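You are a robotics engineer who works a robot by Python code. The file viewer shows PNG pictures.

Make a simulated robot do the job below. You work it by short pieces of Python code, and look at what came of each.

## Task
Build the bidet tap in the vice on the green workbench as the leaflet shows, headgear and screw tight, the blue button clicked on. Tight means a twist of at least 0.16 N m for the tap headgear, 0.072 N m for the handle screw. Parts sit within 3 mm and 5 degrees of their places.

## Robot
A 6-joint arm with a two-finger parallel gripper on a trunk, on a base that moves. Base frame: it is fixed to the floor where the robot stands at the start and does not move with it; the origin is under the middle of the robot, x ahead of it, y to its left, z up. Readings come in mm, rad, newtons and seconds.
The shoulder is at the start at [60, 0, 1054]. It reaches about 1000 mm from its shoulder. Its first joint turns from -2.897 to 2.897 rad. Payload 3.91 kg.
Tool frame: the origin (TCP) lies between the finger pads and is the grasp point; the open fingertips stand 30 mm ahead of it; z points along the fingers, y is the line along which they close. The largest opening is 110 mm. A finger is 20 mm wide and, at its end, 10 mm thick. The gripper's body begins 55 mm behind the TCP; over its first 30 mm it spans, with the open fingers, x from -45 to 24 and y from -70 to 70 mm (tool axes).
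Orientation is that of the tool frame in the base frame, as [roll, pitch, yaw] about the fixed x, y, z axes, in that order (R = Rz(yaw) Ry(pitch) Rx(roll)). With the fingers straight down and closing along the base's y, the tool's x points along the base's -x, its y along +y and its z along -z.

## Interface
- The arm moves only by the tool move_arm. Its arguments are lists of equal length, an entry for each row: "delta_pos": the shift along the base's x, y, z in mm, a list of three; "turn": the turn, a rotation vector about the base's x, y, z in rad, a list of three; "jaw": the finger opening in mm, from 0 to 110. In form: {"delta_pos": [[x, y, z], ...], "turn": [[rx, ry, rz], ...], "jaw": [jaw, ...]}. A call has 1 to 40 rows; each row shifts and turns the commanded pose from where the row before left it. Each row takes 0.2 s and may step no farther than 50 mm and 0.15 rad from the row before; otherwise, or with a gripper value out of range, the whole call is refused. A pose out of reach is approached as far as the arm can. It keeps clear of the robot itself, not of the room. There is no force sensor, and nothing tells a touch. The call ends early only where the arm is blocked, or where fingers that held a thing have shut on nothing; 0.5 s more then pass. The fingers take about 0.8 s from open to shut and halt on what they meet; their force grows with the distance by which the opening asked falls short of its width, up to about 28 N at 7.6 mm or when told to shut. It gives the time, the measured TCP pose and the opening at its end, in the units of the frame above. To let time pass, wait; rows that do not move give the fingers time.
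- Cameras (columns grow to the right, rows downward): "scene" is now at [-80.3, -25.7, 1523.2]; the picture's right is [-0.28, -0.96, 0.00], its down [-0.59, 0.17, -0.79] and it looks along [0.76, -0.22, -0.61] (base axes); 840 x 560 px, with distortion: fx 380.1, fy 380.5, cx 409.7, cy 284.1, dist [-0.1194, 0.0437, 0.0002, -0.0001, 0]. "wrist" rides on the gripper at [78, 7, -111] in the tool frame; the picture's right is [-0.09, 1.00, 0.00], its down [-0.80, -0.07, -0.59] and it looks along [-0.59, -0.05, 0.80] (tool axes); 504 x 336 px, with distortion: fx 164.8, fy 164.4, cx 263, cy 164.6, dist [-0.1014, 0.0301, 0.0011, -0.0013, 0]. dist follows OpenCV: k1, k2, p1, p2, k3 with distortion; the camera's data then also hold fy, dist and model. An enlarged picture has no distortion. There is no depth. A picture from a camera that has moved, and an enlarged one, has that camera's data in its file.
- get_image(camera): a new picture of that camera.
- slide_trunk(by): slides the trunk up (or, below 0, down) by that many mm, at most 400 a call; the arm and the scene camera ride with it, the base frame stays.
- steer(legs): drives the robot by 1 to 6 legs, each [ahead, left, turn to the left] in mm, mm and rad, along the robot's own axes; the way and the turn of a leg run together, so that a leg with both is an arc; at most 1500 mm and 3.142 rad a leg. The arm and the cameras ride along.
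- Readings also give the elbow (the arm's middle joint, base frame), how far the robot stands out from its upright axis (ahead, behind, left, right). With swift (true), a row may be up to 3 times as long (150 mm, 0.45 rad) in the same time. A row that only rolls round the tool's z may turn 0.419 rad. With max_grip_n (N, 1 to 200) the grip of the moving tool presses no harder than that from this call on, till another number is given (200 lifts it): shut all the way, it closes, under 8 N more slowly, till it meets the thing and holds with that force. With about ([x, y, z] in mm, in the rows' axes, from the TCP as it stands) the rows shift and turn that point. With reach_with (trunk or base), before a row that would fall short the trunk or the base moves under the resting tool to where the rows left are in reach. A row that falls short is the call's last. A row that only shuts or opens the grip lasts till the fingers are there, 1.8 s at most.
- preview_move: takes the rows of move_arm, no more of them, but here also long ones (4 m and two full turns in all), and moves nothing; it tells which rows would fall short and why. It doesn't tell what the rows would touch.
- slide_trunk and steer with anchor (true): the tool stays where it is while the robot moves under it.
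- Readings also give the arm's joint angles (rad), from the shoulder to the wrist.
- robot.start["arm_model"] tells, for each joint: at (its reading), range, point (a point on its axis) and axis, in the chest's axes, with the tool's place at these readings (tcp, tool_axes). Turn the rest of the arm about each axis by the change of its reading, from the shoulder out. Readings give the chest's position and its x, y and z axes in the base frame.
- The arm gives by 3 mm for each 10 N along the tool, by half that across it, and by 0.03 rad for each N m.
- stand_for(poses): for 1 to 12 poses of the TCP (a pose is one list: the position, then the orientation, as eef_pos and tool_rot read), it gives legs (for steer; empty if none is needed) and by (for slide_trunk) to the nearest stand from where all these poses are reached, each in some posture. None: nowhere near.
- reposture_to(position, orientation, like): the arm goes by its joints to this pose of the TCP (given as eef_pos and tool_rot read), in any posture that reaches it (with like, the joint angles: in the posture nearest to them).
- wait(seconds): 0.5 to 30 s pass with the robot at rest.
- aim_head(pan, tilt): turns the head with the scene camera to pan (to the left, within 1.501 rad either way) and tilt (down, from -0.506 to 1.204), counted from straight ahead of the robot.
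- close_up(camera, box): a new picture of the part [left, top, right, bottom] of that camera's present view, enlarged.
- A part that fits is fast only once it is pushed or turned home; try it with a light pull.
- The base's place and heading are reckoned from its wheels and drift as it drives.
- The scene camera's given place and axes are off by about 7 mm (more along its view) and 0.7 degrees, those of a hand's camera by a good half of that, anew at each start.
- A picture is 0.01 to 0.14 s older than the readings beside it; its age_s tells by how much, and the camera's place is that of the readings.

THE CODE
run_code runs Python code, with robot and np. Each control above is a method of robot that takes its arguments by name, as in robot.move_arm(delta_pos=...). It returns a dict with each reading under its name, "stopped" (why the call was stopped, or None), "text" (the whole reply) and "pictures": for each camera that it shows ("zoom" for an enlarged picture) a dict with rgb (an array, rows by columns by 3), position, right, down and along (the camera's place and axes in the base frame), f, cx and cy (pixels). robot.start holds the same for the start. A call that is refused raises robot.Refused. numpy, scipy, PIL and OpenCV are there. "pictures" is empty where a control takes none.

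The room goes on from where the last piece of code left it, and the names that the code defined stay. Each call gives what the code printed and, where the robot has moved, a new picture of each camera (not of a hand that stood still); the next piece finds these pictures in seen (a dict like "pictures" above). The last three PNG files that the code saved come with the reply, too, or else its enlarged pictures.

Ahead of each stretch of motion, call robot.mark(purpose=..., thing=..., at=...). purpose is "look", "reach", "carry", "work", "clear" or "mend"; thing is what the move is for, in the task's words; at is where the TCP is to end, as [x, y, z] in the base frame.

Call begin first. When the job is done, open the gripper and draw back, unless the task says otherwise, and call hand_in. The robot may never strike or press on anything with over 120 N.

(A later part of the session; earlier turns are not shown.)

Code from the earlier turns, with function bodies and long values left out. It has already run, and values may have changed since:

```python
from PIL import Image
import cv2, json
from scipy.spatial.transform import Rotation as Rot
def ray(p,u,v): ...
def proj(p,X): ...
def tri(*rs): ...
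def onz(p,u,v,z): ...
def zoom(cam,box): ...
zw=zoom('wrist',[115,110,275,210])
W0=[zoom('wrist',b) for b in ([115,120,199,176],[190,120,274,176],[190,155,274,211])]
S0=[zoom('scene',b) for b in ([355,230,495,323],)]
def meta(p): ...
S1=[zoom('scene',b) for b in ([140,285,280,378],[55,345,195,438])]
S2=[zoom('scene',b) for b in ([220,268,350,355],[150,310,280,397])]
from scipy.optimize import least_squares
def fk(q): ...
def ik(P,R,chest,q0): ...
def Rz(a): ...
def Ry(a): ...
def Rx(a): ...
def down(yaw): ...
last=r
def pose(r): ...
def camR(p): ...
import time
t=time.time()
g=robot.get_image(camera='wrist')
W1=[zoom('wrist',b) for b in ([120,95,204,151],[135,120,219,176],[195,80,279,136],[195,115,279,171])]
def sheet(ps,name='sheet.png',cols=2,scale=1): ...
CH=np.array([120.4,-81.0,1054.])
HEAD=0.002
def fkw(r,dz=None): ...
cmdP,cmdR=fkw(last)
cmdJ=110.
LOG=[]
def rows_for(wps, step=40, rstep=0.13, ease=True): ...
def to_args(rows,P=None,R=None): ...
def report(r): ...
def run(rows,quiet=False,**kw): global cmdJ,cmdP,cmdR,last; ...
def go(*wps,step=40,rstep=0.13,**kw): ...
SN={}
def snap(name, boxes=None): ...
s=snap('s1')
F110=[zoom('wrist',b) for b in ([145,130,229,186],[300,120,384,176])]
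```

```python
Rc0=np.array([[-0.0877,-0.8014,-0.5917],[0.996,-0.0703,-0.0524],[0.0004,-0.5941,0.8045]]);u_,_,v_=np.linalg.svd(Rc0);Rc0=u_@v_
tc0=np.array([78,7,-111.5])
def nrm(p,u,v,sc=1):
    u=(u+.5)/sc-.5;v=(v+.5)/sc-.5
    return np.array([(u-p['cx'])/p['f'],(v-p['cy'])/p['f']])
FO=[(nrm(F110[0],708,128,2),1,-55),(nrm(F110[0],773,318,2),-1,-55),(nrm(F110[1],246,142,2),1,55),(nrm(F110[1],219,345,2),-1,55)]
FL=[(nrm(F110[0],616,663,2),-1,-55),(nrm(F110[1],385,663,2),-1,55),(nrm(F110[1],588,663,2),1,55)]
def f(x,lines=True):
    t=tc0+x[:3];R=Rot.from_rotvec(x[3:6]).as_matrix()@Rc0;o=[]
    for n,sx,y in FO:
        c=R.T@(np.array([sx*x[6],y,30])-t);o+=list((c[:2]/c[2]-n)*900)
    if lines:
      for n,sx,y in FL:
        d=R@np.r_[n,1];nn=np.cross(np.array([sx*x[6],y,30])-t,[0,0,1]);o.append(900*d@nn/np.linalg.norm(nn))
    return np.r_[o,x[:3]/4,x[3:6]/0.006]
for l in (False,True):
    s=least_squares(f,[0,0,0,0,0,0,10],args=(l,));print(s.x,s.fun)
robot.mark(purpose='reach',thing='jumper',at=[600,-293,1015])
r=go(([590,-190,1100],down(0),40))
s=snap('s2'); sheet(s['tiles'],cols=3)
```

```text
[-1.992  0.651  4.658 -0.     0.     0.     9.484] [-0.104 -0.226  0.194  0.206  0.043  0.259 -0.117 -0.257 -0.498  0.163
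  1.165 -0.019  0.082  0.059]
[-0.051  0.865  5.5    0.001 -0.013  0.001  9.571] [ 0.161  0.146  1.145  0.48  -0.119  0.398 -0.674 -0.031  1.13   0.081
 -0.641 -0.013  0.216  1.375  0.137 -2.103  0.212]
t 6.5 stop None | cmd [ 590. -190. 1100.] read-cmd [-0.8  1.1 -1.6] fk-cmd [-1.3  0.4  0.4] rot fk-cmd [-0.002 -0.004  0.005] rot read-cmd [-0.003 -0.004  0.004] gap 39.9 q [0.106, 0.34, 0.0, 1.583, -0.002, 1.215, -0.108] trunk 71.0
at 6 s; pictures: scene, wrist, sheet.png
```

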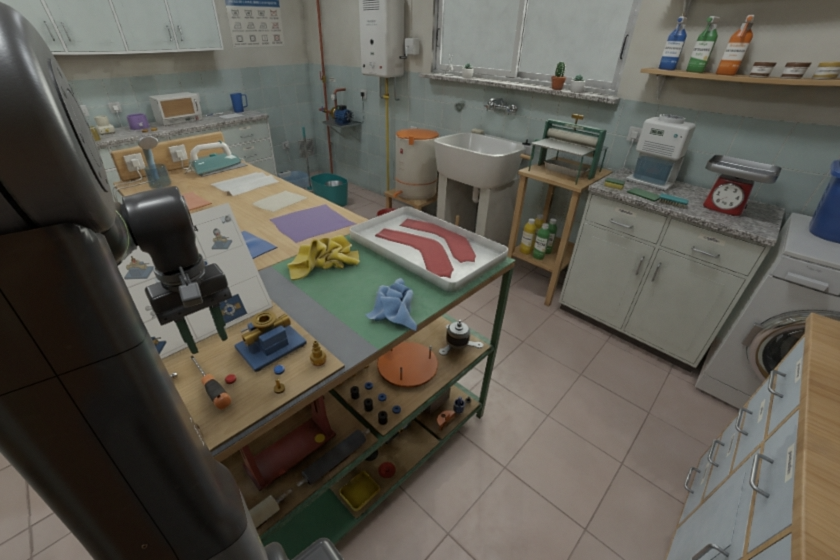

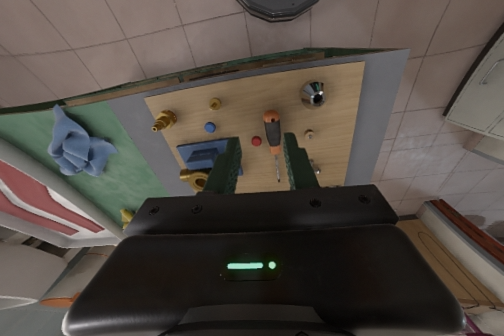

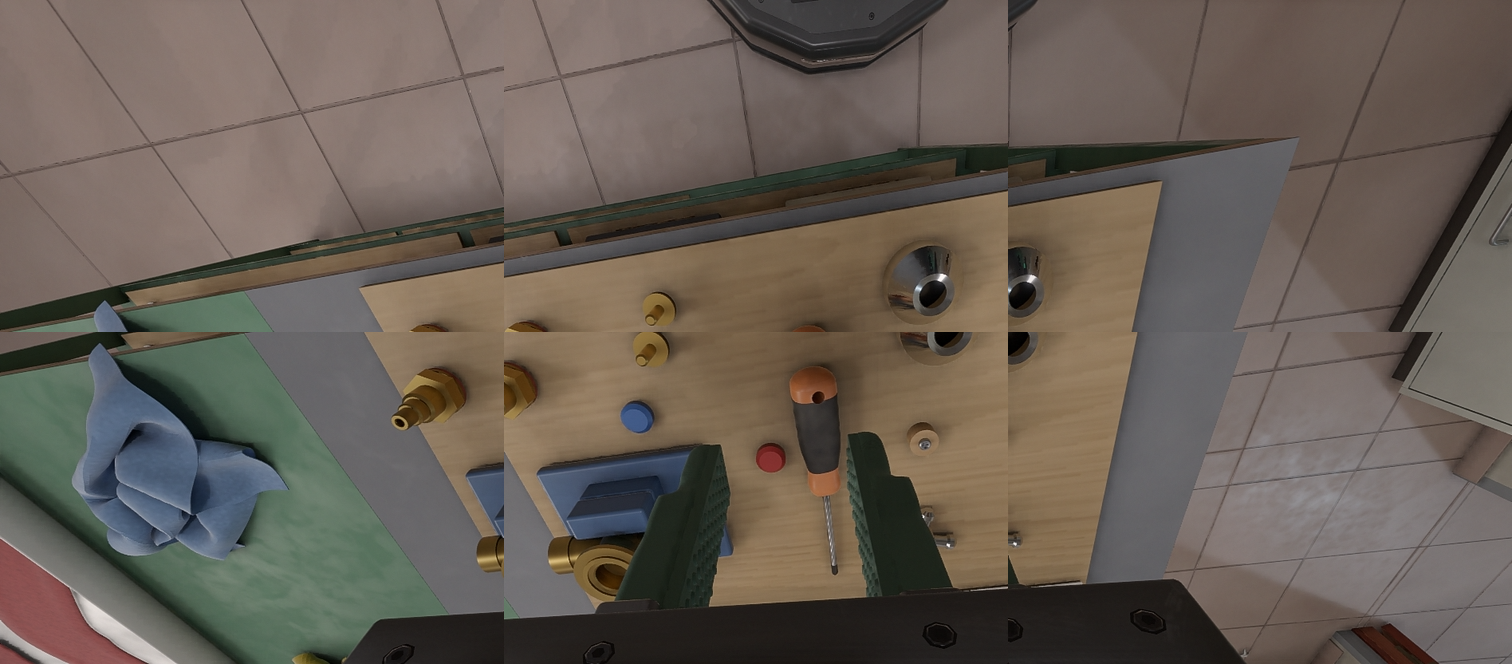

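```python
def box(u,v,w=80): 
    h=w*2/3; return [u-w/2,v-h/2,u+w/2,v+h/2]
def snap(name,w=76,region=(100,40,400,200)):
    h=w*2/3;bs=[]
    for v in np.arange(region[1]+h/2,region[3],h*0.95):
        for u in np.arange(region[0]+w/2,region[2],w*0.95): bs.append(box(u,v,w))
    SN[name]=dict(tiles=[zoom('wrist',b) for b in bs],full=robot.get_image(camera='wrist')['pictures']['wrist'],r={k:v for k,v in last.items() if k!='pictures'},cmdP=cmdP.copy(),cmdR=cmdR.copy())
    return SN[name]
t=time.time(); s=snap('s2'); print(time.time()-t,len(s['tiles']))
SC={}
SC['s2']=[zoom('scene',b) for b in ([215,305,345,392],[150,300,280,387])]
r=go(([600,-293,1015],down(0),30))
s=snap('s3',region=(120,20,440,200))
SC['s3']=[zoom('scene',b) for b in ([215,315,345,402],)]
def mosaic(s,f=600,lim=(-1.0,-0.9,1.2,0.3)):
    W=int((lim[2]-lim[0])*f);H=int((lim[3]-lim[1])*f);o=np.zeros((H,W,3),np.uint8)
    cx=-lim[0]*f;cy=-lim[1]*f
    for t in s['tiles']:
        k=f/t['f'];M=np.array([[k,0,cx-k*t['cx']],[0,k,cy-k*t['cy']]])
        w=cv2.warpAffine(t['rgb'],M,(W,H),flags=cv2.INTER_CUBIC);m=cv2.warpAffine(np.pad(np.ones((t['rgb'].shape[0]-6,t['rgb'].shape[1]-6),np.uint8),3),M,(W,H),flags=cv2.INTER_NEAREST)>0
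        o[m]=w[m]
    p=meta(s['tiles'][0]);p.update(rgb=o,f=f,cx=cx,cy=cy);return p
m2=mosaic(SN['s2']);m3=mosaic(SN['s3'])
Image.fromarray(m2['rgb']).save('m2.png');Image.fromarray(m3['rgb']).save('m3.png');sheet(SC['s3'],cols=1)
```

```text
4.317126274108887 12
t 7.8 stop None | cmd [ 600. -293. 1015.] read-cmd [0.2 0.1 0. ] fk-cmd [-0.1  0.3  1.1] rot fk-cmd [-0.001 -0.005  0.004] rot read-cmd [-0.001 -0.004  0.006] gap 29.7 q [0.33, 0.546, 0.0, 1.56, 0.0, 1.031, -0.332] trunk 71.0
at 8 s; pictures: scene, wrist, m2.png, m3.png, sheet.png
```

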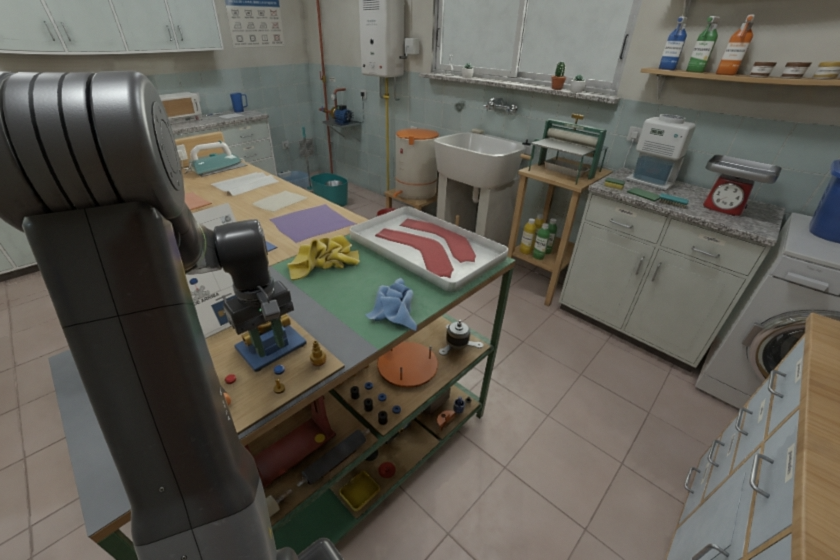

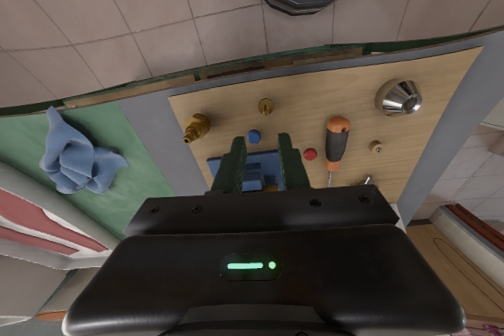

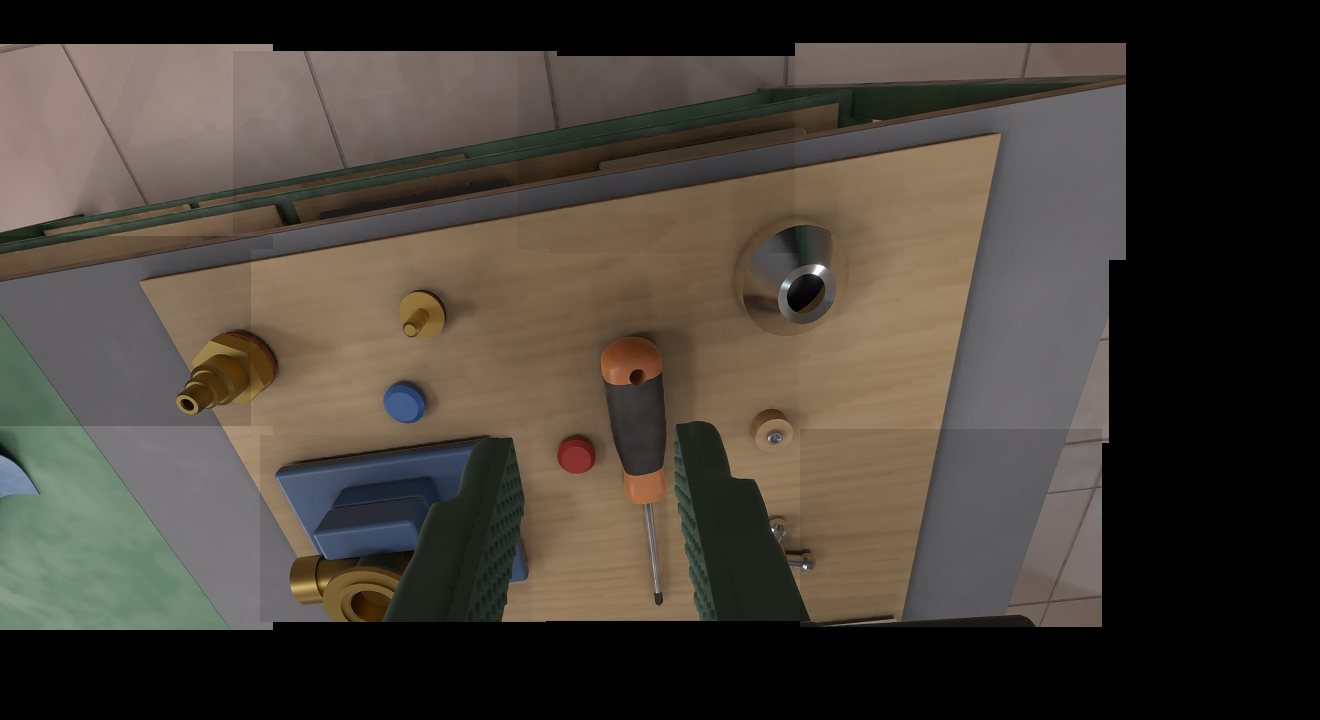

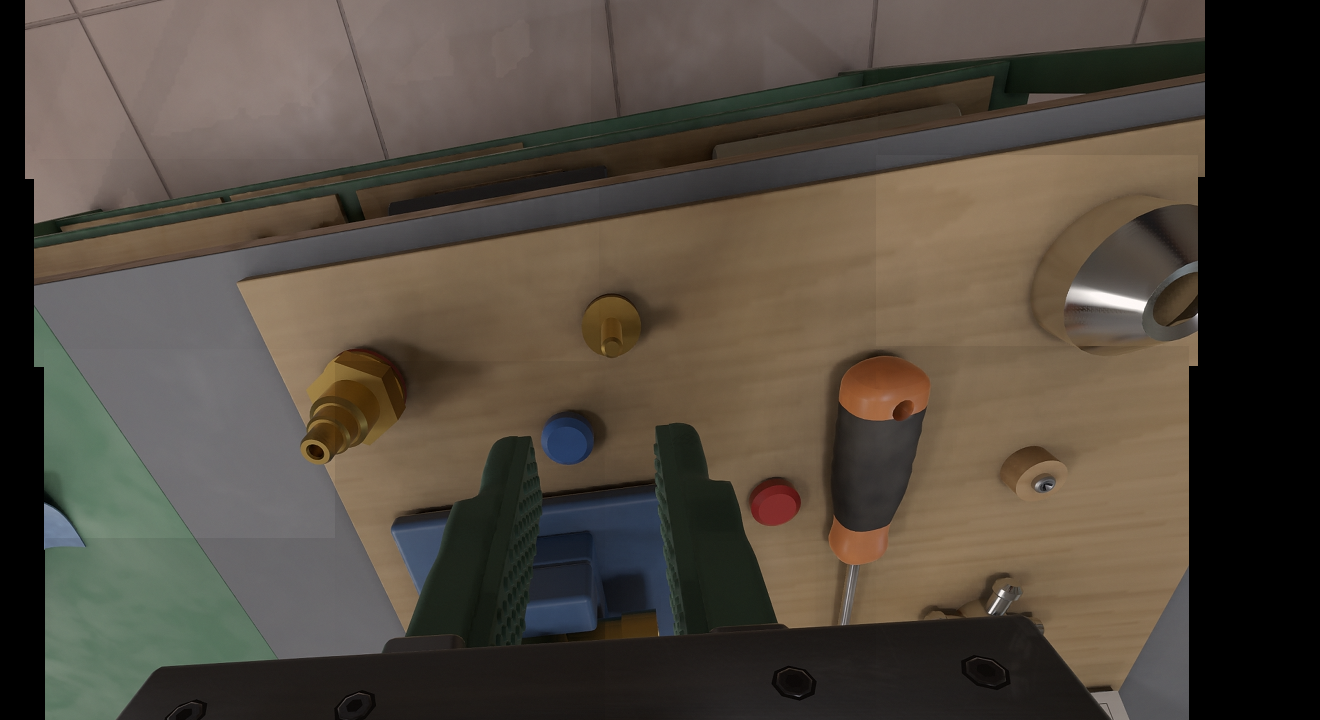

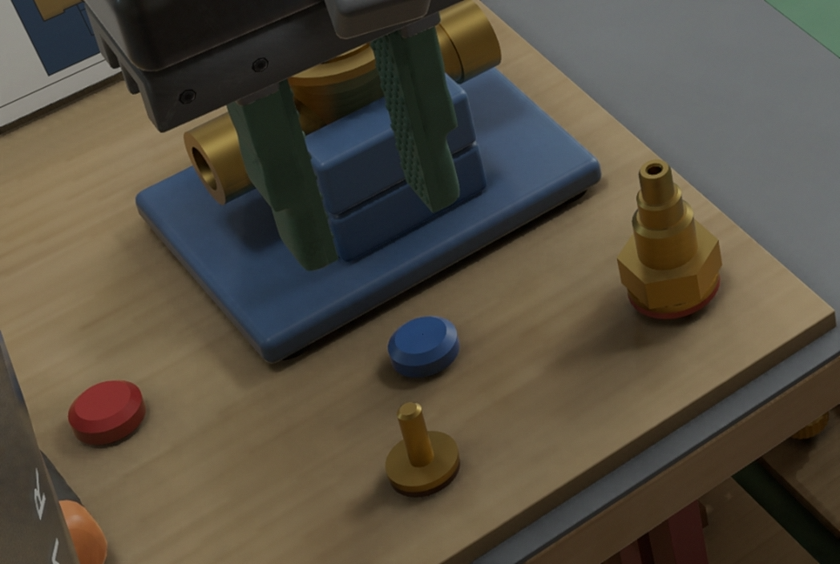

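```python
V={};OB=[];TOB=[]
def orth(M):
    u,_,v=np.linalg.svd(M);return u@v
def addw(name,r,cam,pre=False):
    P,R=pose(r)
    if pre:
        p,FR,_=fk(r['joint angles']);F=p+[0,0,1054]
    else: F,FR=fkw(r)
    Rcam=orth(camR(cam))@Rc0.T;Pcam=cam['position']-FR@tc0
    Pm=0.6*F+0.2*P+0.2*Pcam;Rm=orth(0.6*FR+0.2*R+0.2*Rcam)
    V[name]=dict(cam='w',P=Pm,R=Rm,pre=pre,F=F,FR=FR,Pr=P,Pc=Pcam,Rr=R,Rcam=Rcam,gap=r['finger_gap'])
def adds(name,cam,pre=False): V[name]=dict(cam='s',P=np.array(cam['position']),R=orth(camR(cam)),pre=pre)
addw('s0',robot.start,zw,True)
for n in ('s1','s2','s3'): addw(n,SN[n]['r'],SN[n]['full'])
for n in ('s0','s1','s2','s3'): v=V[n];print(n,v['Pr']-v['F'],v['Pc']-v['F'],Rot.from_matrix(v['Rr']@v['FR'].T).as_rotvec(),Rot.from_matrix(v['Rcam']@v['FR'].T).as_rotvec())
adds('c0',S0[0],True);adds('c1',S1[0],True);adds('c2',S2[0],True);adds('c3',SC['s3'][0])
def ob(view,p,sig=1,sc=1,**pts):
    for k,(u,v) in pts.items():
        OB[:]=[o for o in OB if not(o[0]==view and o[1]==k)]
        OB.append((view,k,nrm(p,u,v,sc),sig/p['f']))
ob('s0',zw,blue=(172,164),jt=(162,136),ht=(53,177),cr=(35,111))
ob('s0',W0[2],tip=(170,214),screw=(224,57),handle=(265,179));ob('s0',W0[1],cover=(180,159),cl=(354,14))
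ob('s1',W1[0],blue=(324,190),jt=(307,114),ht=(78,188),cr=(38,62));ob('s1',W1[3],tip=(218,310),screw=(296,101),handle=(331,259),red=(79,123));ob('s1',W1[2],cover=(263,151))
ob('s2',m2,blue=(403,405),jt=(410,330),ht=(187.5,403.5),cr=(140,281),cl=(1001,134),red=(576,457),screw=(775.5,438),cover=(807,293.5),tip=(659,605))
ob('s3',m3,blue=(567,442),jt=(611.5,347),ht=(315.5,451),cr=(237,282),red=(776.5,505),screw=(1046,485))
ob('c0',S0[0],blue=(466,363),jt=(454,403),ht=(684,277),cr=(794,443),red=(230,340),tip=(68,203))
ob('c1',S1[0],blue=(411,379),jt=(404,425),ht=(599,208),cr=(774,312),red=(123,470));ob('c1',S1[1],tip=(373,66),screw=(301,310),handle=(185,195),cover=(363,389))
ob('c2',S2[0],blue=(442,376),jt=(434,423),ht=(648,225),cr=(807,361),red=(163,425));ob('c2',S2[1],tip=(395,60),screw=(311,288),handle=(223,158),cover=(359,376))
ob('c3',SC['s3'][0],blue=(422,339),jt=(409,410),ht=(654,169.5),cr=(834,314),red=(105,404))
# points fixed in the tool frame: (view of camera, view of tool, sx, y, normalised, sigma)
TOB=[('s1','s1',sx,y,n,1/900) for n,sx,y in FO]
TOB+=[('s2','s2',1,-20,nrm(m2,512,438),1/600),('s2','s2',1,20,nrm(m2,677,424),1/600),('s3','s3',1,-14.9,nrm(m3,531,437),1/600),('s3','s3',1,14.9,nrm(m3,656,426),1/600)]
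CAL={}
def bundle(verbose=True):
    names=sorted({o[1] for o in OB if sum(q[1]==o[1] for q in OB)>1});vs=list(V)
    def unpack(x):
        t=tc0+x[:3];Rc=Rot.from_rotvec(x[3:6]).as_matrix()@Rc0
        cams={};tools={}
        for i,n in enumerate(vs):
            v=V[n];d=x[17+6*i:23+6*i];P=v['P']+d[:3];R=Rot.from_rotvec(d[3:]).as_matrix()@v['R']
            if v['pre']: P=Rz(x[14])@P+[x[12],x[13],0];R=Rz(x[14])@R
            if v['cam']=='w': cams[n]=(P+R@t,R@Rc);tools[n]=(P,R)
            else: cams[n]=(P+R@x[6:9],R@Rot.from_rotvec(x[9:12]).as_matrix())
        pts=dict(zip(names,x[17+6*len(vs):].reshape(-1,3)))
        return t,Rc,cams,tools,pts
    sg=np.r_[[4]*3,[.007]*3,7,7,12,[.012]*3,2,2,.003,1,0.7,np.tile([.5,.5,.5,.001,.001,.001],len(vs))]
    def f(x):
        t,Rc,cams,tools,pts=unpack(x);o=[]
        for v,k,n,s in OB:
            if k in pts: c=cams[v][1].T@(pts[k]-cams[v][0]);o+=list((c[:2]/c[2]-n)/s)
        for v,tv,sx,y,n,s in TOB:
            X=tools[tv][0]+tools[tv][1]@[sx*(9.6+x[15]),y,30+x[16]];c=cams[v][1].T@(X-cams[v][0]);o+=list((c[:2]/c[2]-n)/s)
        for g in EXTRA: o+=list(g(pts,tools))
        return np.r_[o,x[:len(sg)]/sg]
    x0=np.zeros(len(sg));_,_,cams,_,_=unpack(np.r_[x0,np.zeros(3*len(names))])
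    p0=[tri(*[(cams[v][0],(lambda d:d/np.linalg.norm(d))(cams[v][1]@np.r_[n,1])) for v,k,n,s in OB if k==nm])[0] for nm in names]
    s=least_squares(f,np.r_[x0,np.ravel(p0)],x_scale=np.r_[sg,np.ones(3*len(names))],loss='soft_l1',f_scale=2)
    t,Rc,cams,tools,pts=unpack(s.x);sd=np.sqrt(np.diag(np.linalg.inv(s.jac.T@s.jac)))
    CAL.update(t=t,Rc=Rc,cams=cams,tools=tools,pts=pts,x=s.x)
    if verbose:
        print('cost',s.cost,'n',len(s.fun));print('x',s.x[:17].round(4));print('sd',sd[:17].round(4))
        for i,n in enumerate(names): print(n,pts[n].round(1),sd[len(sg)+3*i:len(sg)+3*i+3].round(1))
        used=[o for o in OB if o[1] in pts]
        for i,o in enumerate(used):
            if np.abs(s.fun[2*i:2*i+2]).max()>2: print('  big',o[0],o[1],s.fun[2*i:2*i+2])
EXTRA=[lambda p,t:[(p['cl'][2]-p['cr'][2])/0.3,(p['red'][2]-p['blue'][2])/0.2]]
bundle()
```

```text
s0 [ 0.335 -0.05  -0.136] [1.241 0.039 0.309] [-0.001  0.001 -0.001] [-0.002  0.001 -0.   ]
s1 [ 1.301 -0.293 -2.036] [0.628 1.53  1.209] [-0.001  0.003 -0.001] [-0.     0.002 -0.002]
s2 [ 0.539  0.652 -1.951] [ 1.287 -0.416 -0.345] [-0.    -0.    -0.001] [ 0.002  0.001 -0.001]
s3 [ 0.257 -0.221 -1.107] [ 1.206  0.345 -1.53 ] [0.001 0.001 0.002] [0.001 0.003 0.   ]
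cost 38.830868909841385 n 207
x [-1.693  1.346  4.879  0.004 -0.002  0.002 -3.777 15.965  2.792 -0.001
  0.012 -0.012  1.087 -0.366  0.002 -0.152 -0.214]
sd [0.378 0.307 0.76  0.002 0.003 0.002 2.349 2.731 1.593 0.003 0.003 0.002
 0.857 1.105 0.002 0.089 0.704]
blue [ 649.  -311.2  877.1] [0.8 0.6 1.2]
cl [544.3   2.8 866. ] [0.9 0.8 1.3]
cover [596.5 -92.3 910.6] [0.8 0.5 1.3]
cr [ 572.1 -436.5  865.9] [0.8 0.9 1.3]
handle [784.1 -88.8 886.6] [1.7 0.7 1.7]
ht [ 617.2 -395.5  931.6] [0.8 0.8 1.2]
jt [ 600.5 -287.7  898.5] [0.7 0.6 1.2]
red [ 692.1 -213.8  877.1] [1.  0.5 1.2]
screw [685.2 -93.8 884.8] [0.9 0.5 1.2]
tip [ 824.7 -165.1  872.8] [1.8 0.7 1.8]
  big s0 jt [-0.582  2.256]
  big s1 red [-2.078  1.517]
at 8 s; pictures: none, as the robot has not moved
```

```python
def cal(p,view):
    q=dict(p)
    if view in CAL['cams']: P,R=CAL['cams'][view]
    else:
        v=V[view]
        if v['cam']=='w': P,R=v['P']+v['R']@CAL['t'],v['R']@CAL['Rc']
        else: x=CAL['x'];P,R=v['P']+v['R']@x[6:9],v['R']@Rot.from_rotvec(x[9:12]).as_matrix()
    q.update(position=P,right=R[:,0],down=R[:,1],along=R[:,2]);return q
def circ(c,r,n=72,R=np.eye(3)):
    a=np.linspace(0,2*np.pi,n,endpoint=False);return np.array(c,float)+np.stack([r*np.cos(a),r*np.sin(a),0*a],1)@R.T
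def look_at(p,X,half=40,size=600,up=(0,0,1)):
    # virtual camera turned onto X, +-half mm wide; p may be a list of tiles
    ps=p if isinstance(p,list) else [p]
    o=ps[0]['position'];d=np.array(X,float)-o;D=np.linalg.norm(d);d/=D
    rt=np.cross(d,up);rt/=np.linalg.norm(rt);dn=np.cross(d,rt);f=size/2/half*D
    Rv=np.stack([rt,dn,d],1);Kv=np.array([[f,0,size/2],[0,f,size/2],[0,0,1]]);out=np.zeros((size,size,3),np.uint8)
    for t in ps:
        K=np.array([[t['f'],0,t['cx']],[0,t['f'],t['cy']],[0,0,1]]);H=K@camR(t).T@Rv@np.linalg.inv(Kv)
        w=cv2.warpPerspective(t['rgb'],H,(size,size),flags=cv2.INTER_CUBIC|cv2.WARP_INVERSE_MAP)
        m=cv2.warpPerspective(np.pad(np.ones((t['rgb'].shape[0]-6,t['rgb'].shape[1]-6),np.uint8),3),H,(size,size),flags=cv2.INTER_NEAREST|cv2.WARP_INVERSE_MAP)>0
        out[m]=w[m]
    return dict(rgb=out,position=o,right=rt,down=dn,along=d,f=f,cx=size/2,cy=size/2)
def draw(p,*things,gain=1.5):
    im=np.clip(p['rgb'].astype(float)*gain,0,255).astype(np.uint8).copy()
    cols=[(0,255,0),(255,0,255),(0,255,255),(255,60,60),(255,255,0)]
    for k,X in enumerate(things):
        for u in np.atleast_2d(proj(p,X)):
            if np.abs(u).max()<5000: cv2.circle(im,(int(round(u[0]*8)),int(round(u[1]*8))),8,cols[k%5],-1,cv2.LINE_AA,3)
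    return im
def tiles(n): return [cal(t,n) for t in SN[n]['tiles']]
print(tri(ray(cal(S2[0],'c2'),358,103),ray(cal(S0[0],'c0'),455,103),ray(cal(S1[0],'c1'),289,133),ray(cal(F110[0],'s1'),136,204)))
J=CAL['pts']['jt'];H=CAL['pts']['ht']
a=look_at(tiles('s3'),J-[0,0,15],25,500);b=look_at(cal(S2[0],'c2'),J-[0,0,15],25,500)
c=look_at(tiles('s3'),H-[0,0,35],42,500);d=look_at(cal(S2[0],'c2'),H-[0,0,35],42,500)
tj=[circ(J,2.5,16),circ([*J[:2],873],12,36),circ([*J[:2],866],11.5,36)]
th=[circ(H,6,16),circ([*H[:2],866],17,36),circ([*H[:2],890],20,36)]
sheet([draw(a,*tj),draw(b,*tj),draw(c,*th),draw(d,*th)])
```

```text
(array([ 735.22 , -330.797,  957.696]), [0.69, 0.23, 0.29, 1.18])
at 8 s; pictures: sheet.png
```

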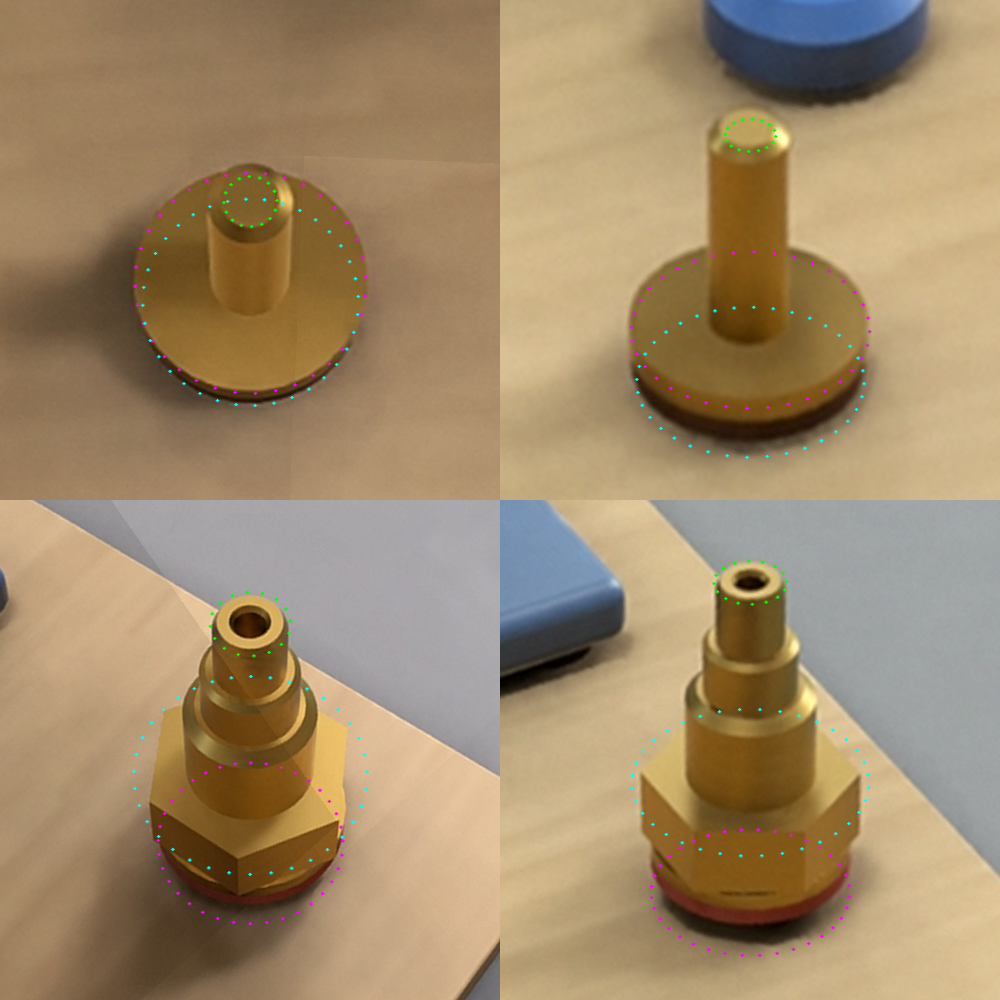

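```python
Bo=np.array([735.2,-330.8,957.7])
ims=[]
for p in (cal(F110[0],'s1'),tiles('s2'),cal(S2[0],'c2'),cal(SC['s2'][0],'c3')):
    a=look_at(p,Bo-[0,0,5],36,500);ims.append(draw(a,circ(Bo,14,36),circ(Bo,21,36),circ(Bo-[0,0,3],31,36),circ(Bo-[0,0,20],13.5,36),gain=2))
sheet(ims)
```

```text
at 8 s; pictures: sheet.png
```

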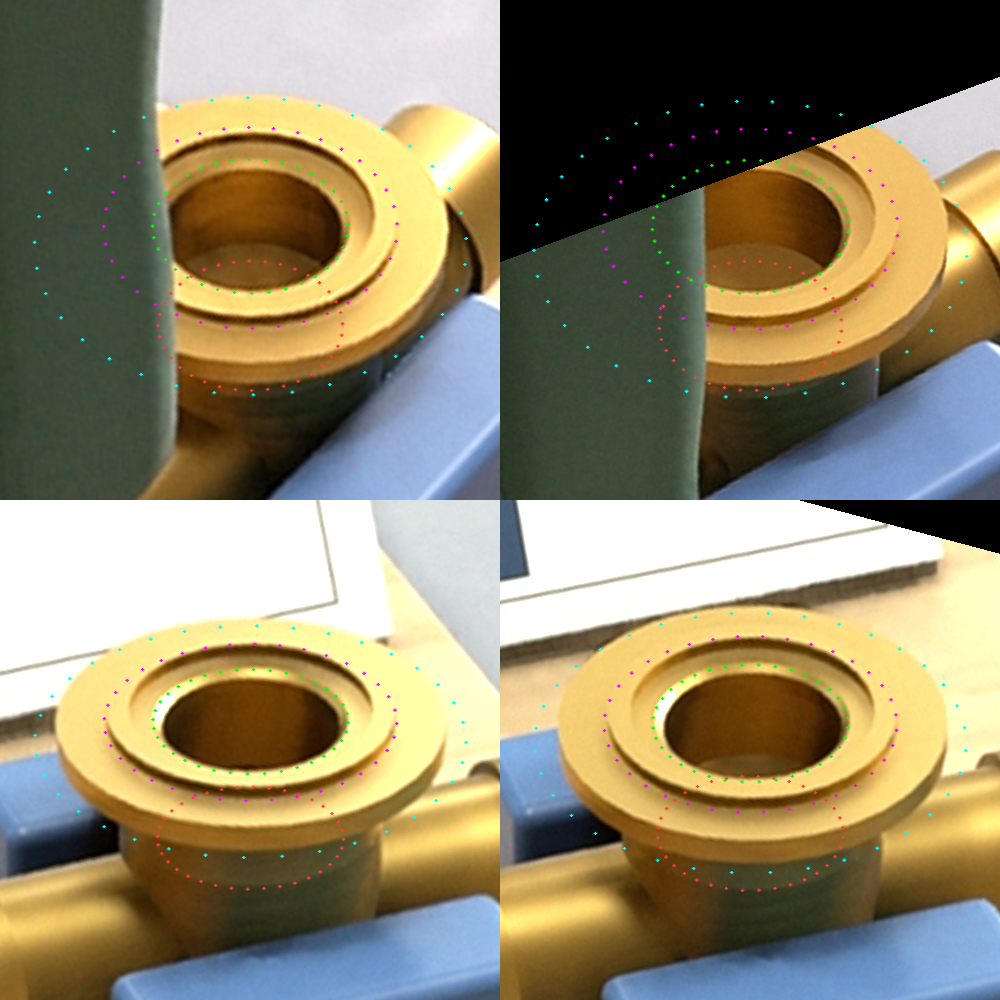

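```python
cmdR=Rot.from_rotvec([-0.001,-0.003,0.004]).as_matrix()@cmdR
cmdP=cmdP+[0,0.4,0]
robot.mark(purpose='reach',thing='jumper',at=[600.5,-287.7,919.5])
r=go(([600.5,-287.7,940],down(0),24),([600.5,-287.7,919.5],down(0),24,12))
def view(name,region=(190,70,340,200)):
    s=snap(name,region=region);addw(name,s['r'],s['full']);v=V[name];print(name,'pose',v['P'].round(2),'rot-cmd',Rot.from_matrix(v['R']@cmdR.T).as_rotvec().round(4));return tiles(name)
SCV='c3'
def scz(X,w=130):
    p=robot.get_image(camera='scene')['pictures']['scene'];u=proj(cal(p,SCV),X)
    return cal(zoom('scene',box(*u,w)),SCV)
def fingers(name,gap=None):
    P,R=CAL['tools'].get(name,(V[name]['P'],V[name]['R']));g=(V[name]['gap'] if gap is None else gap)/2
    return np.array([P+R@[x,y,29.8] for x in np.linspace(-9.5,9.5,5) for y in (-g,g)])
T=view('s4',(120,40,420,200));sc4=scz(J)
sheet([draw(look_at(T,J-[0,0,10],30,560),circ(J,2.5,16),circ([*J[:2],874],12,36),fingers('s4')),draw(look_at(sc4,J-[0,0,10],30,560),circ(J,2.5,16),circ([*J[:2],874],12,36),fingers('s4'))])
m4=mosaic(SN['s4']);Image.fromarray(m4['rgb']).save('m4.png')
```

```text
t 8.9 stop None | cmd [ 600.5 -287.7  919.5] read-cmd [ 0.5 -1.5 11.5] fk-cmd [ 1.2 -1.2 10.6] rot fk-cmd [ 0.009 -0.003 -0.005] rot read-cmd [ 0.011 -0.005 -0.005] gap 23.9 q [0.325, 0.693, 0.0, 1.625, 0.012, 0.824, -0.326] trunk 71.0
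s4 pose [ 601.47 -288.89  930.49] rot-cmd [ 0.009 -0.004 -0.005]
at 9 s; pictures: scene, wrist, sheet.png, m4.png
```

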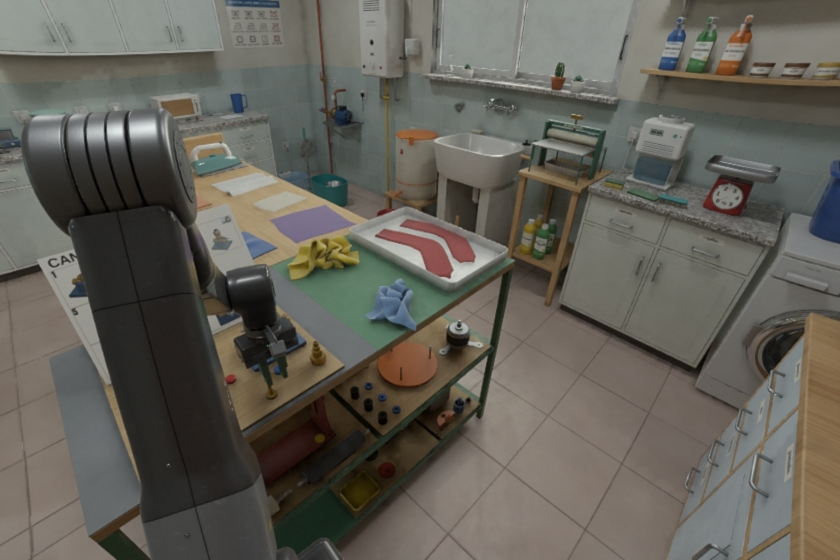

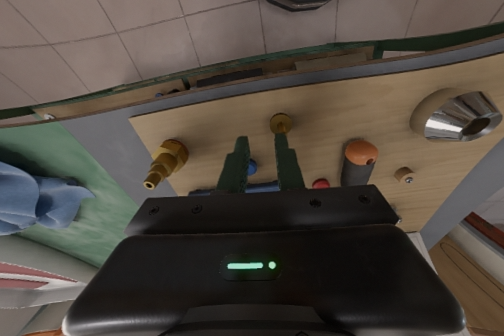

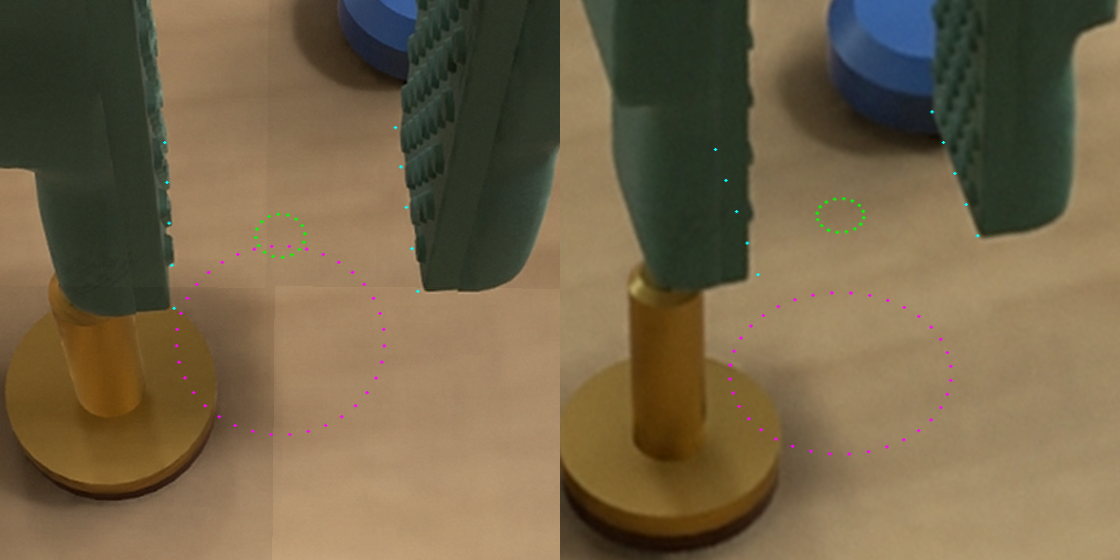

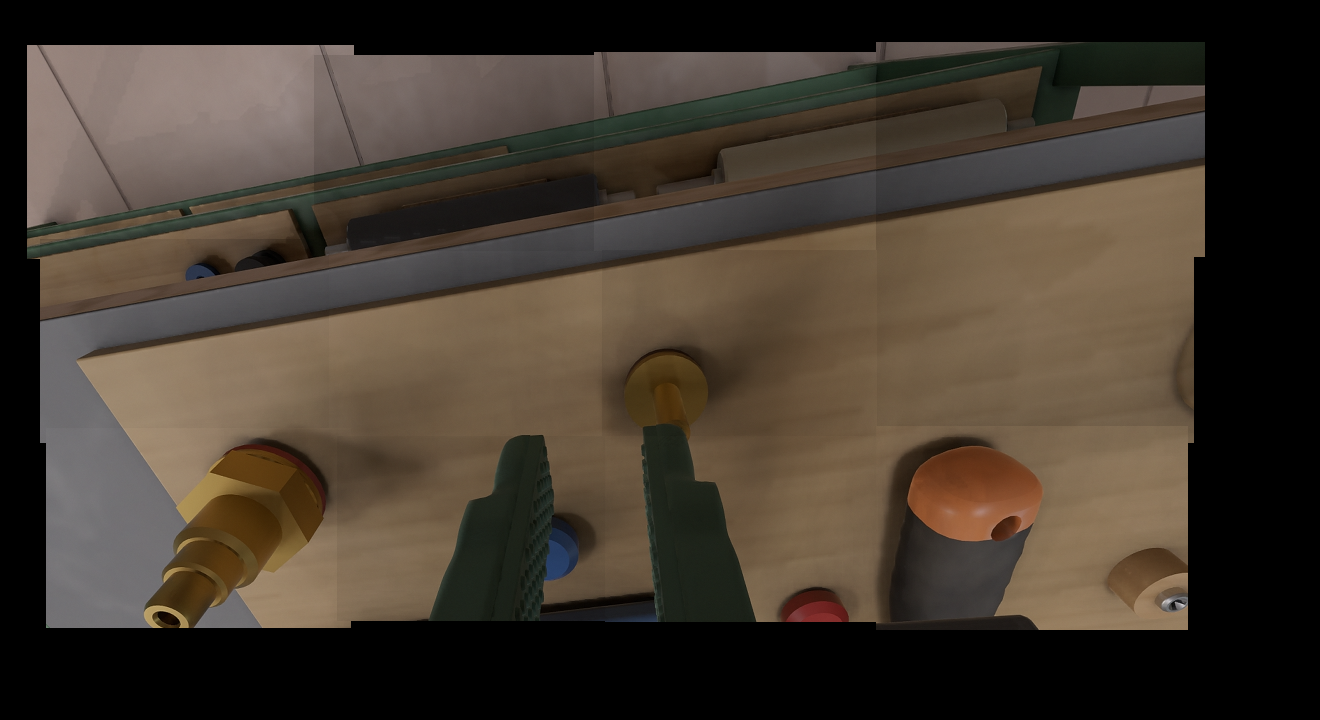

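```python
a=look_at(T,J-[0,0,10],30,560);b=look_at(sc4,J-[0,0,10],30,560)
Jn,e=tri(ray(a,112,388),ray(b,670-560,437));print(Jn,e)
robot.mark(purpose='mend',thing='jumper',at=[float(Jn[0]),float(Jn[1]),942])
r=go(([600.8,-288,942],down(0),30),([Jn[0],Jn[1],942],down(0),30))
T=view('s5');sc5=scz(J)
J2=np.array([Jn[0],Jn[1],898.5])
th=lambda n:(circ(J2,2.5,16),circ([*J2[:2],874],12,36),fingers(n))
sheet([draw(look_at(T,J2-[0,0,5],30,560),*th('s5')),draw(look_at(sc5,J2-[0,0,5],30,560),*th('s5')),draw(look_at(cal(SC['s3'][0],'c3'),J,80,560)),draw(look_at(sc5,J,80,560))])
```

```text
[ 596.269 -267.946  873.375] [0.23, 0.23]
t 9.8 stop None | cmd [ 596.3 -267.9  942. ] read-cmd [ 0.6 -0.9 -1.4] fk-cmd [-0.9 -0.5  0.6] rot fk-cmd [-0.001  0.008 -0.005] rot read-cmd [-0.001  0.01  -0.004] gap 29.5 q [0.281, 0.649, 0.0, 1.662, -0.005, 0.838, -0.271] trunk 71.0
s5 pose [ 595.96 -268.6   941.89] rot-cmd [-0.001  0.008 -0.005]
at 10 s; pictures: scene, wrist, sheet.png
```

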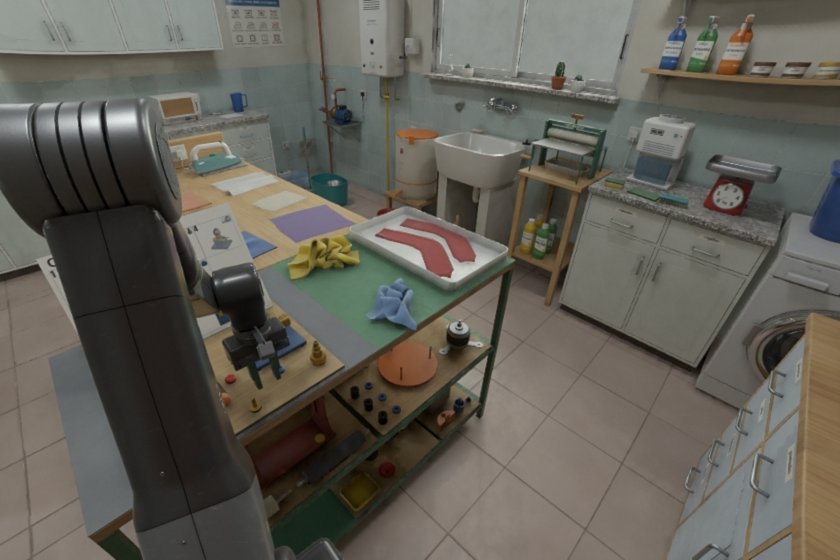

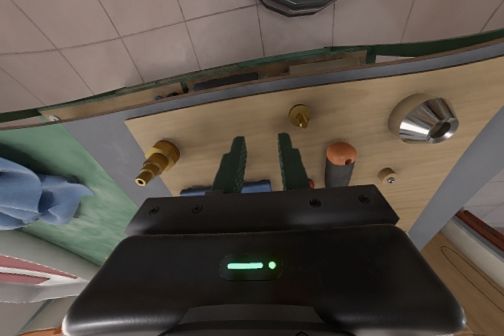

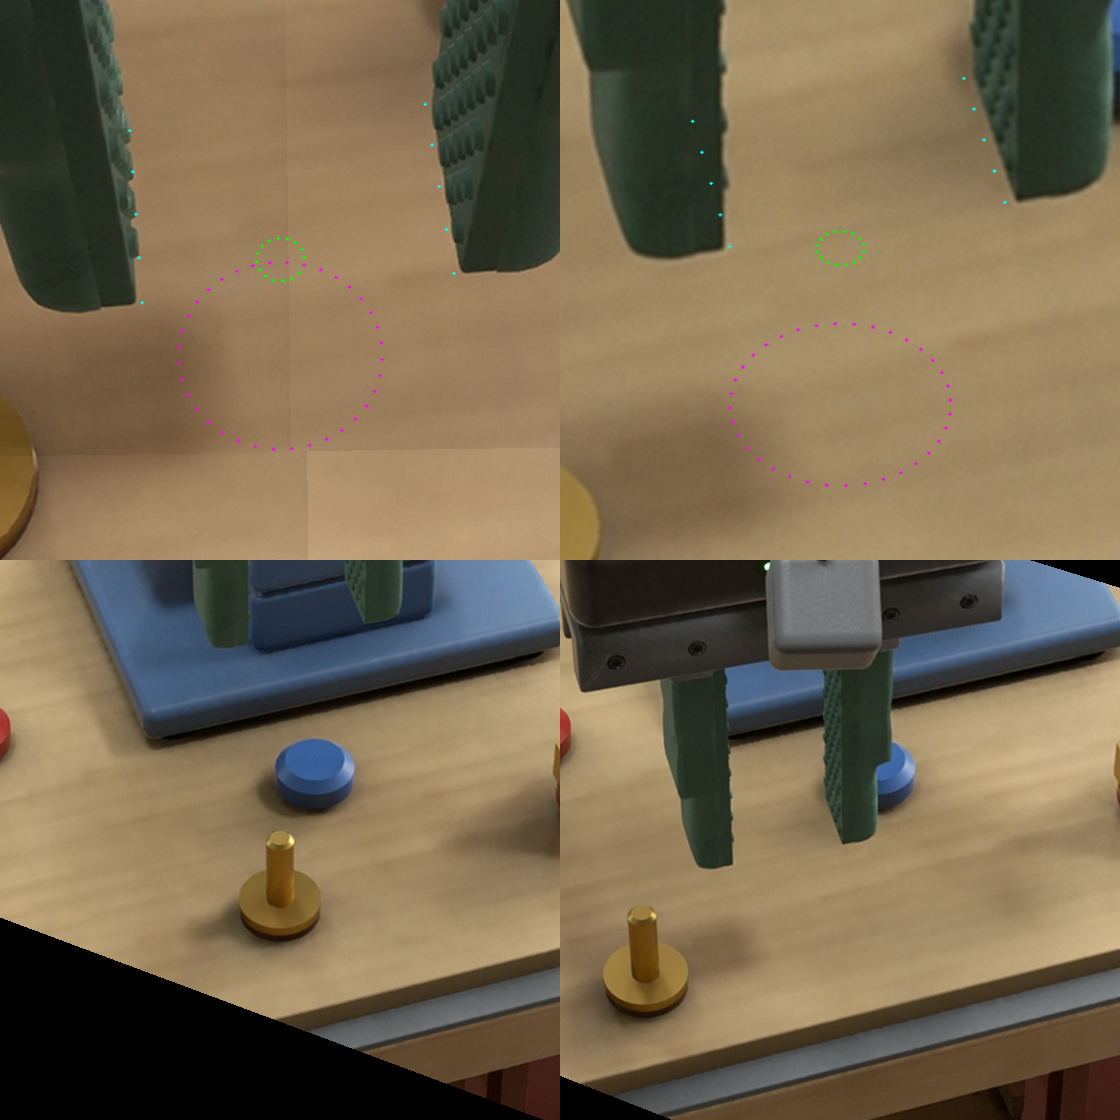

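```python
Jg=np.array([587,-228,885.])
T=view('s5',(110,60,420,200));sc5b=scz(Jg)
a=look_at(T,Jg,30,560);b=look_at(sc5b,Jg,30,560)
sheet([draw(a),draw(b),draw(look_at(sc5,Jg,30,560))],cols=3)
m5=mosaic(SN['s5']);Image.fromarray(m5['rgb']).save('m5.png')
```

```text
s5 pose [ 595.96 -268.6   941.89] rot-cmd [-0.001  0.008 -0.005]
at 10 s; pictures: sheet.png, m5.png
```

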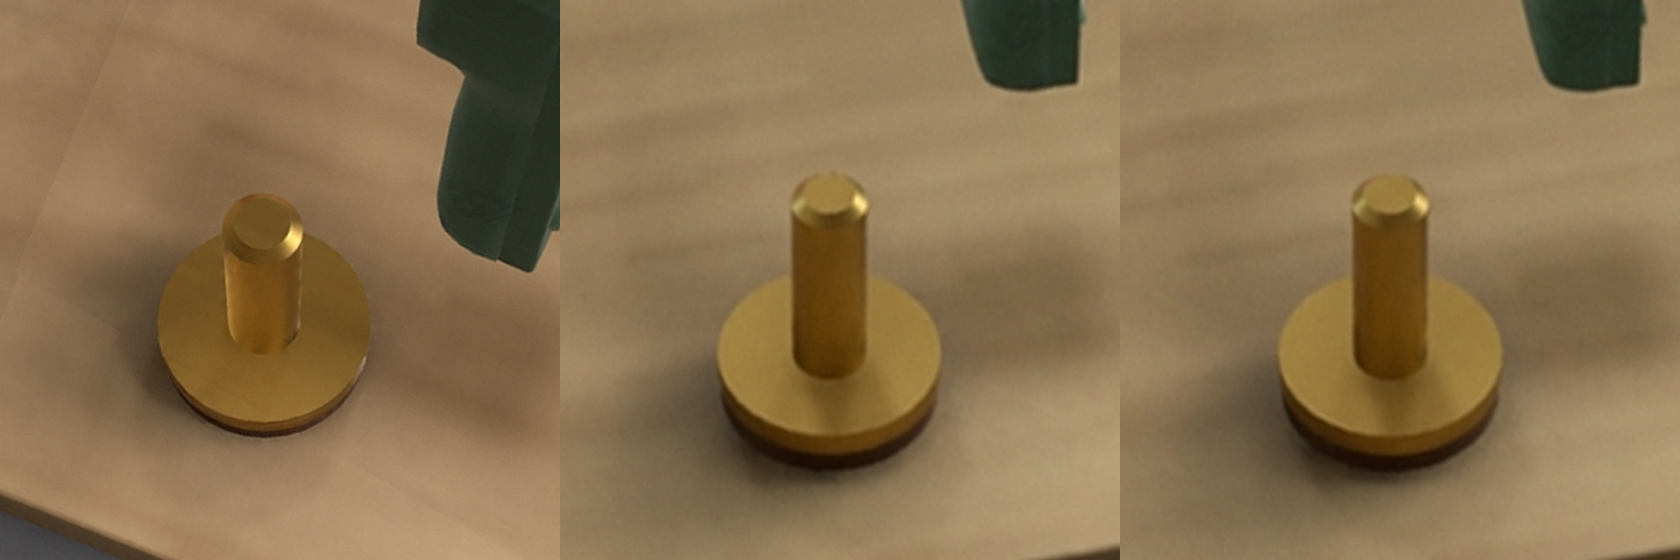

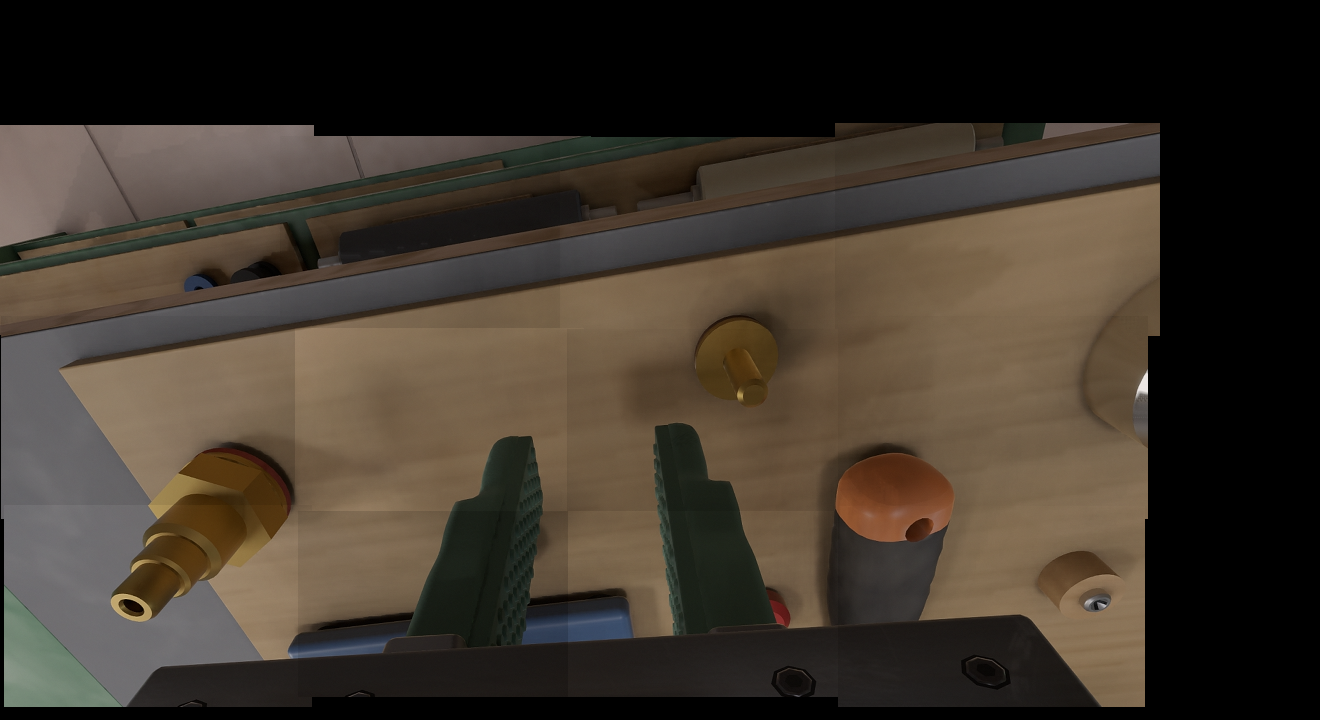

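```python
def obv(view,vp,sig=1,**pts):
    # observation picked in a virtual (look_at) view
    q=cal({},view);Rcam=camR(q)
    for k,(u,v) in pts.items():
        d=Rcam.T@ray(vp,u,v)[1]
        OB[:]=[o for o in OB if not(o[0]==view and o[1]==k)]
        OB.append((view,k,d[:2]/d[2],sig/(900 if V[view]['cam']=='w' else 2000)))
obv('s5',a,j2=(262,223),j2d=(264,327));obv('c3',b,j2=(269,194),j2d=(269,353))
ob('s5',m5,ht=(131,607),cr=(59,369),screw=(1098,603));ob('s4',m4,ht=(168,619),cr=(76,360),screw=(1178,605))
bundle()
J=CAL['pts']['j2']
robot.mark(purpose='reach',thing='jumper',at=[float(J[0]),float(J[1]),920])
r=go(([J[0],J[1],940],down(0),30))
T=view('s6');sc=scz(J)
th=lambda n:(circ(J,2.5,16),circ([*J[:2],874],12,36),fingers(n))
sheet([draw(look_at(T,J-[0,0,5],30,560),*th('s6')),draw(look_at(sc,J-[0,0,5],30,560),*th('s6'))])
```

```text
cost 45.60491668966421 n 239
x [-1.699  1.278  4.869  0.003 -0.002  0.002 -3.052 15.955  2.599 -0.001
  0.011 -0.011  0.991 -0.188  0.002 -0.153 -0.217]
sd [0.314 0.271 0.751 0.001 0.002 0.002 2.143 2.711 1.547 0.003 0.002 0.002
 0.825 1.071 0.002 0.089 0.704]
blue [ 649.2 -311.3  876.6] [0.7 0.5 1.1]
cl [544.3   2.9 865.7] [0.7 0.7 1.1]
cover [596.6 -92.2 910.3] [0.6 0.4 1.1]
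cr [ 572.2 -436.7  865.7] [0.5 0.7 1.1]
handle [784.2 -88.6 886.4] [1.5 0.6 1.6]
ht [ 617.6 -395.9  930.6] [0.6 0.7 1. ]
j2 [ 586.2 -226.6  899.4] [0.7 0.4 1.3]
j2d [ 585.6 -226.8  874.4] [0.6 0.4 1.3]
jt [ 600.7 -287.8  898. ] [0.6 0.4 1. ]
red [ 692.3 -213.8  876.7] [0.8 0.4 1.1]
screw [685.3 -93.7 884.6] [0.6 0.4 0.9]
tip [ 824.9 -165.1  872.5] [1.6 0.6 1.7]
  big s0 jt [-0.582  2.229]
  big s1 red [-2.073  1.524]
t 10.6 stop None | cmd [ 586.2 -226.6  940. ] read-cmd [0.6 1.2 0.7] fk-cmd [-1.3 -0.5  1.7] rot fk-cmd [-0.003  0.008 -0.005] rot read-cmd [-0.003  0.01  -0.006] gap 29.5 q [0.194, 0.611, 0.0, 1.74, -0.007, 0.798, -0.182] trunk 71.0
s6 pose [ 585.54 -226.64  941.59] rot-cmd [-0.003  0.008 -0.005]
at 11 s; pictures: scene, wrist, sheet.png
```

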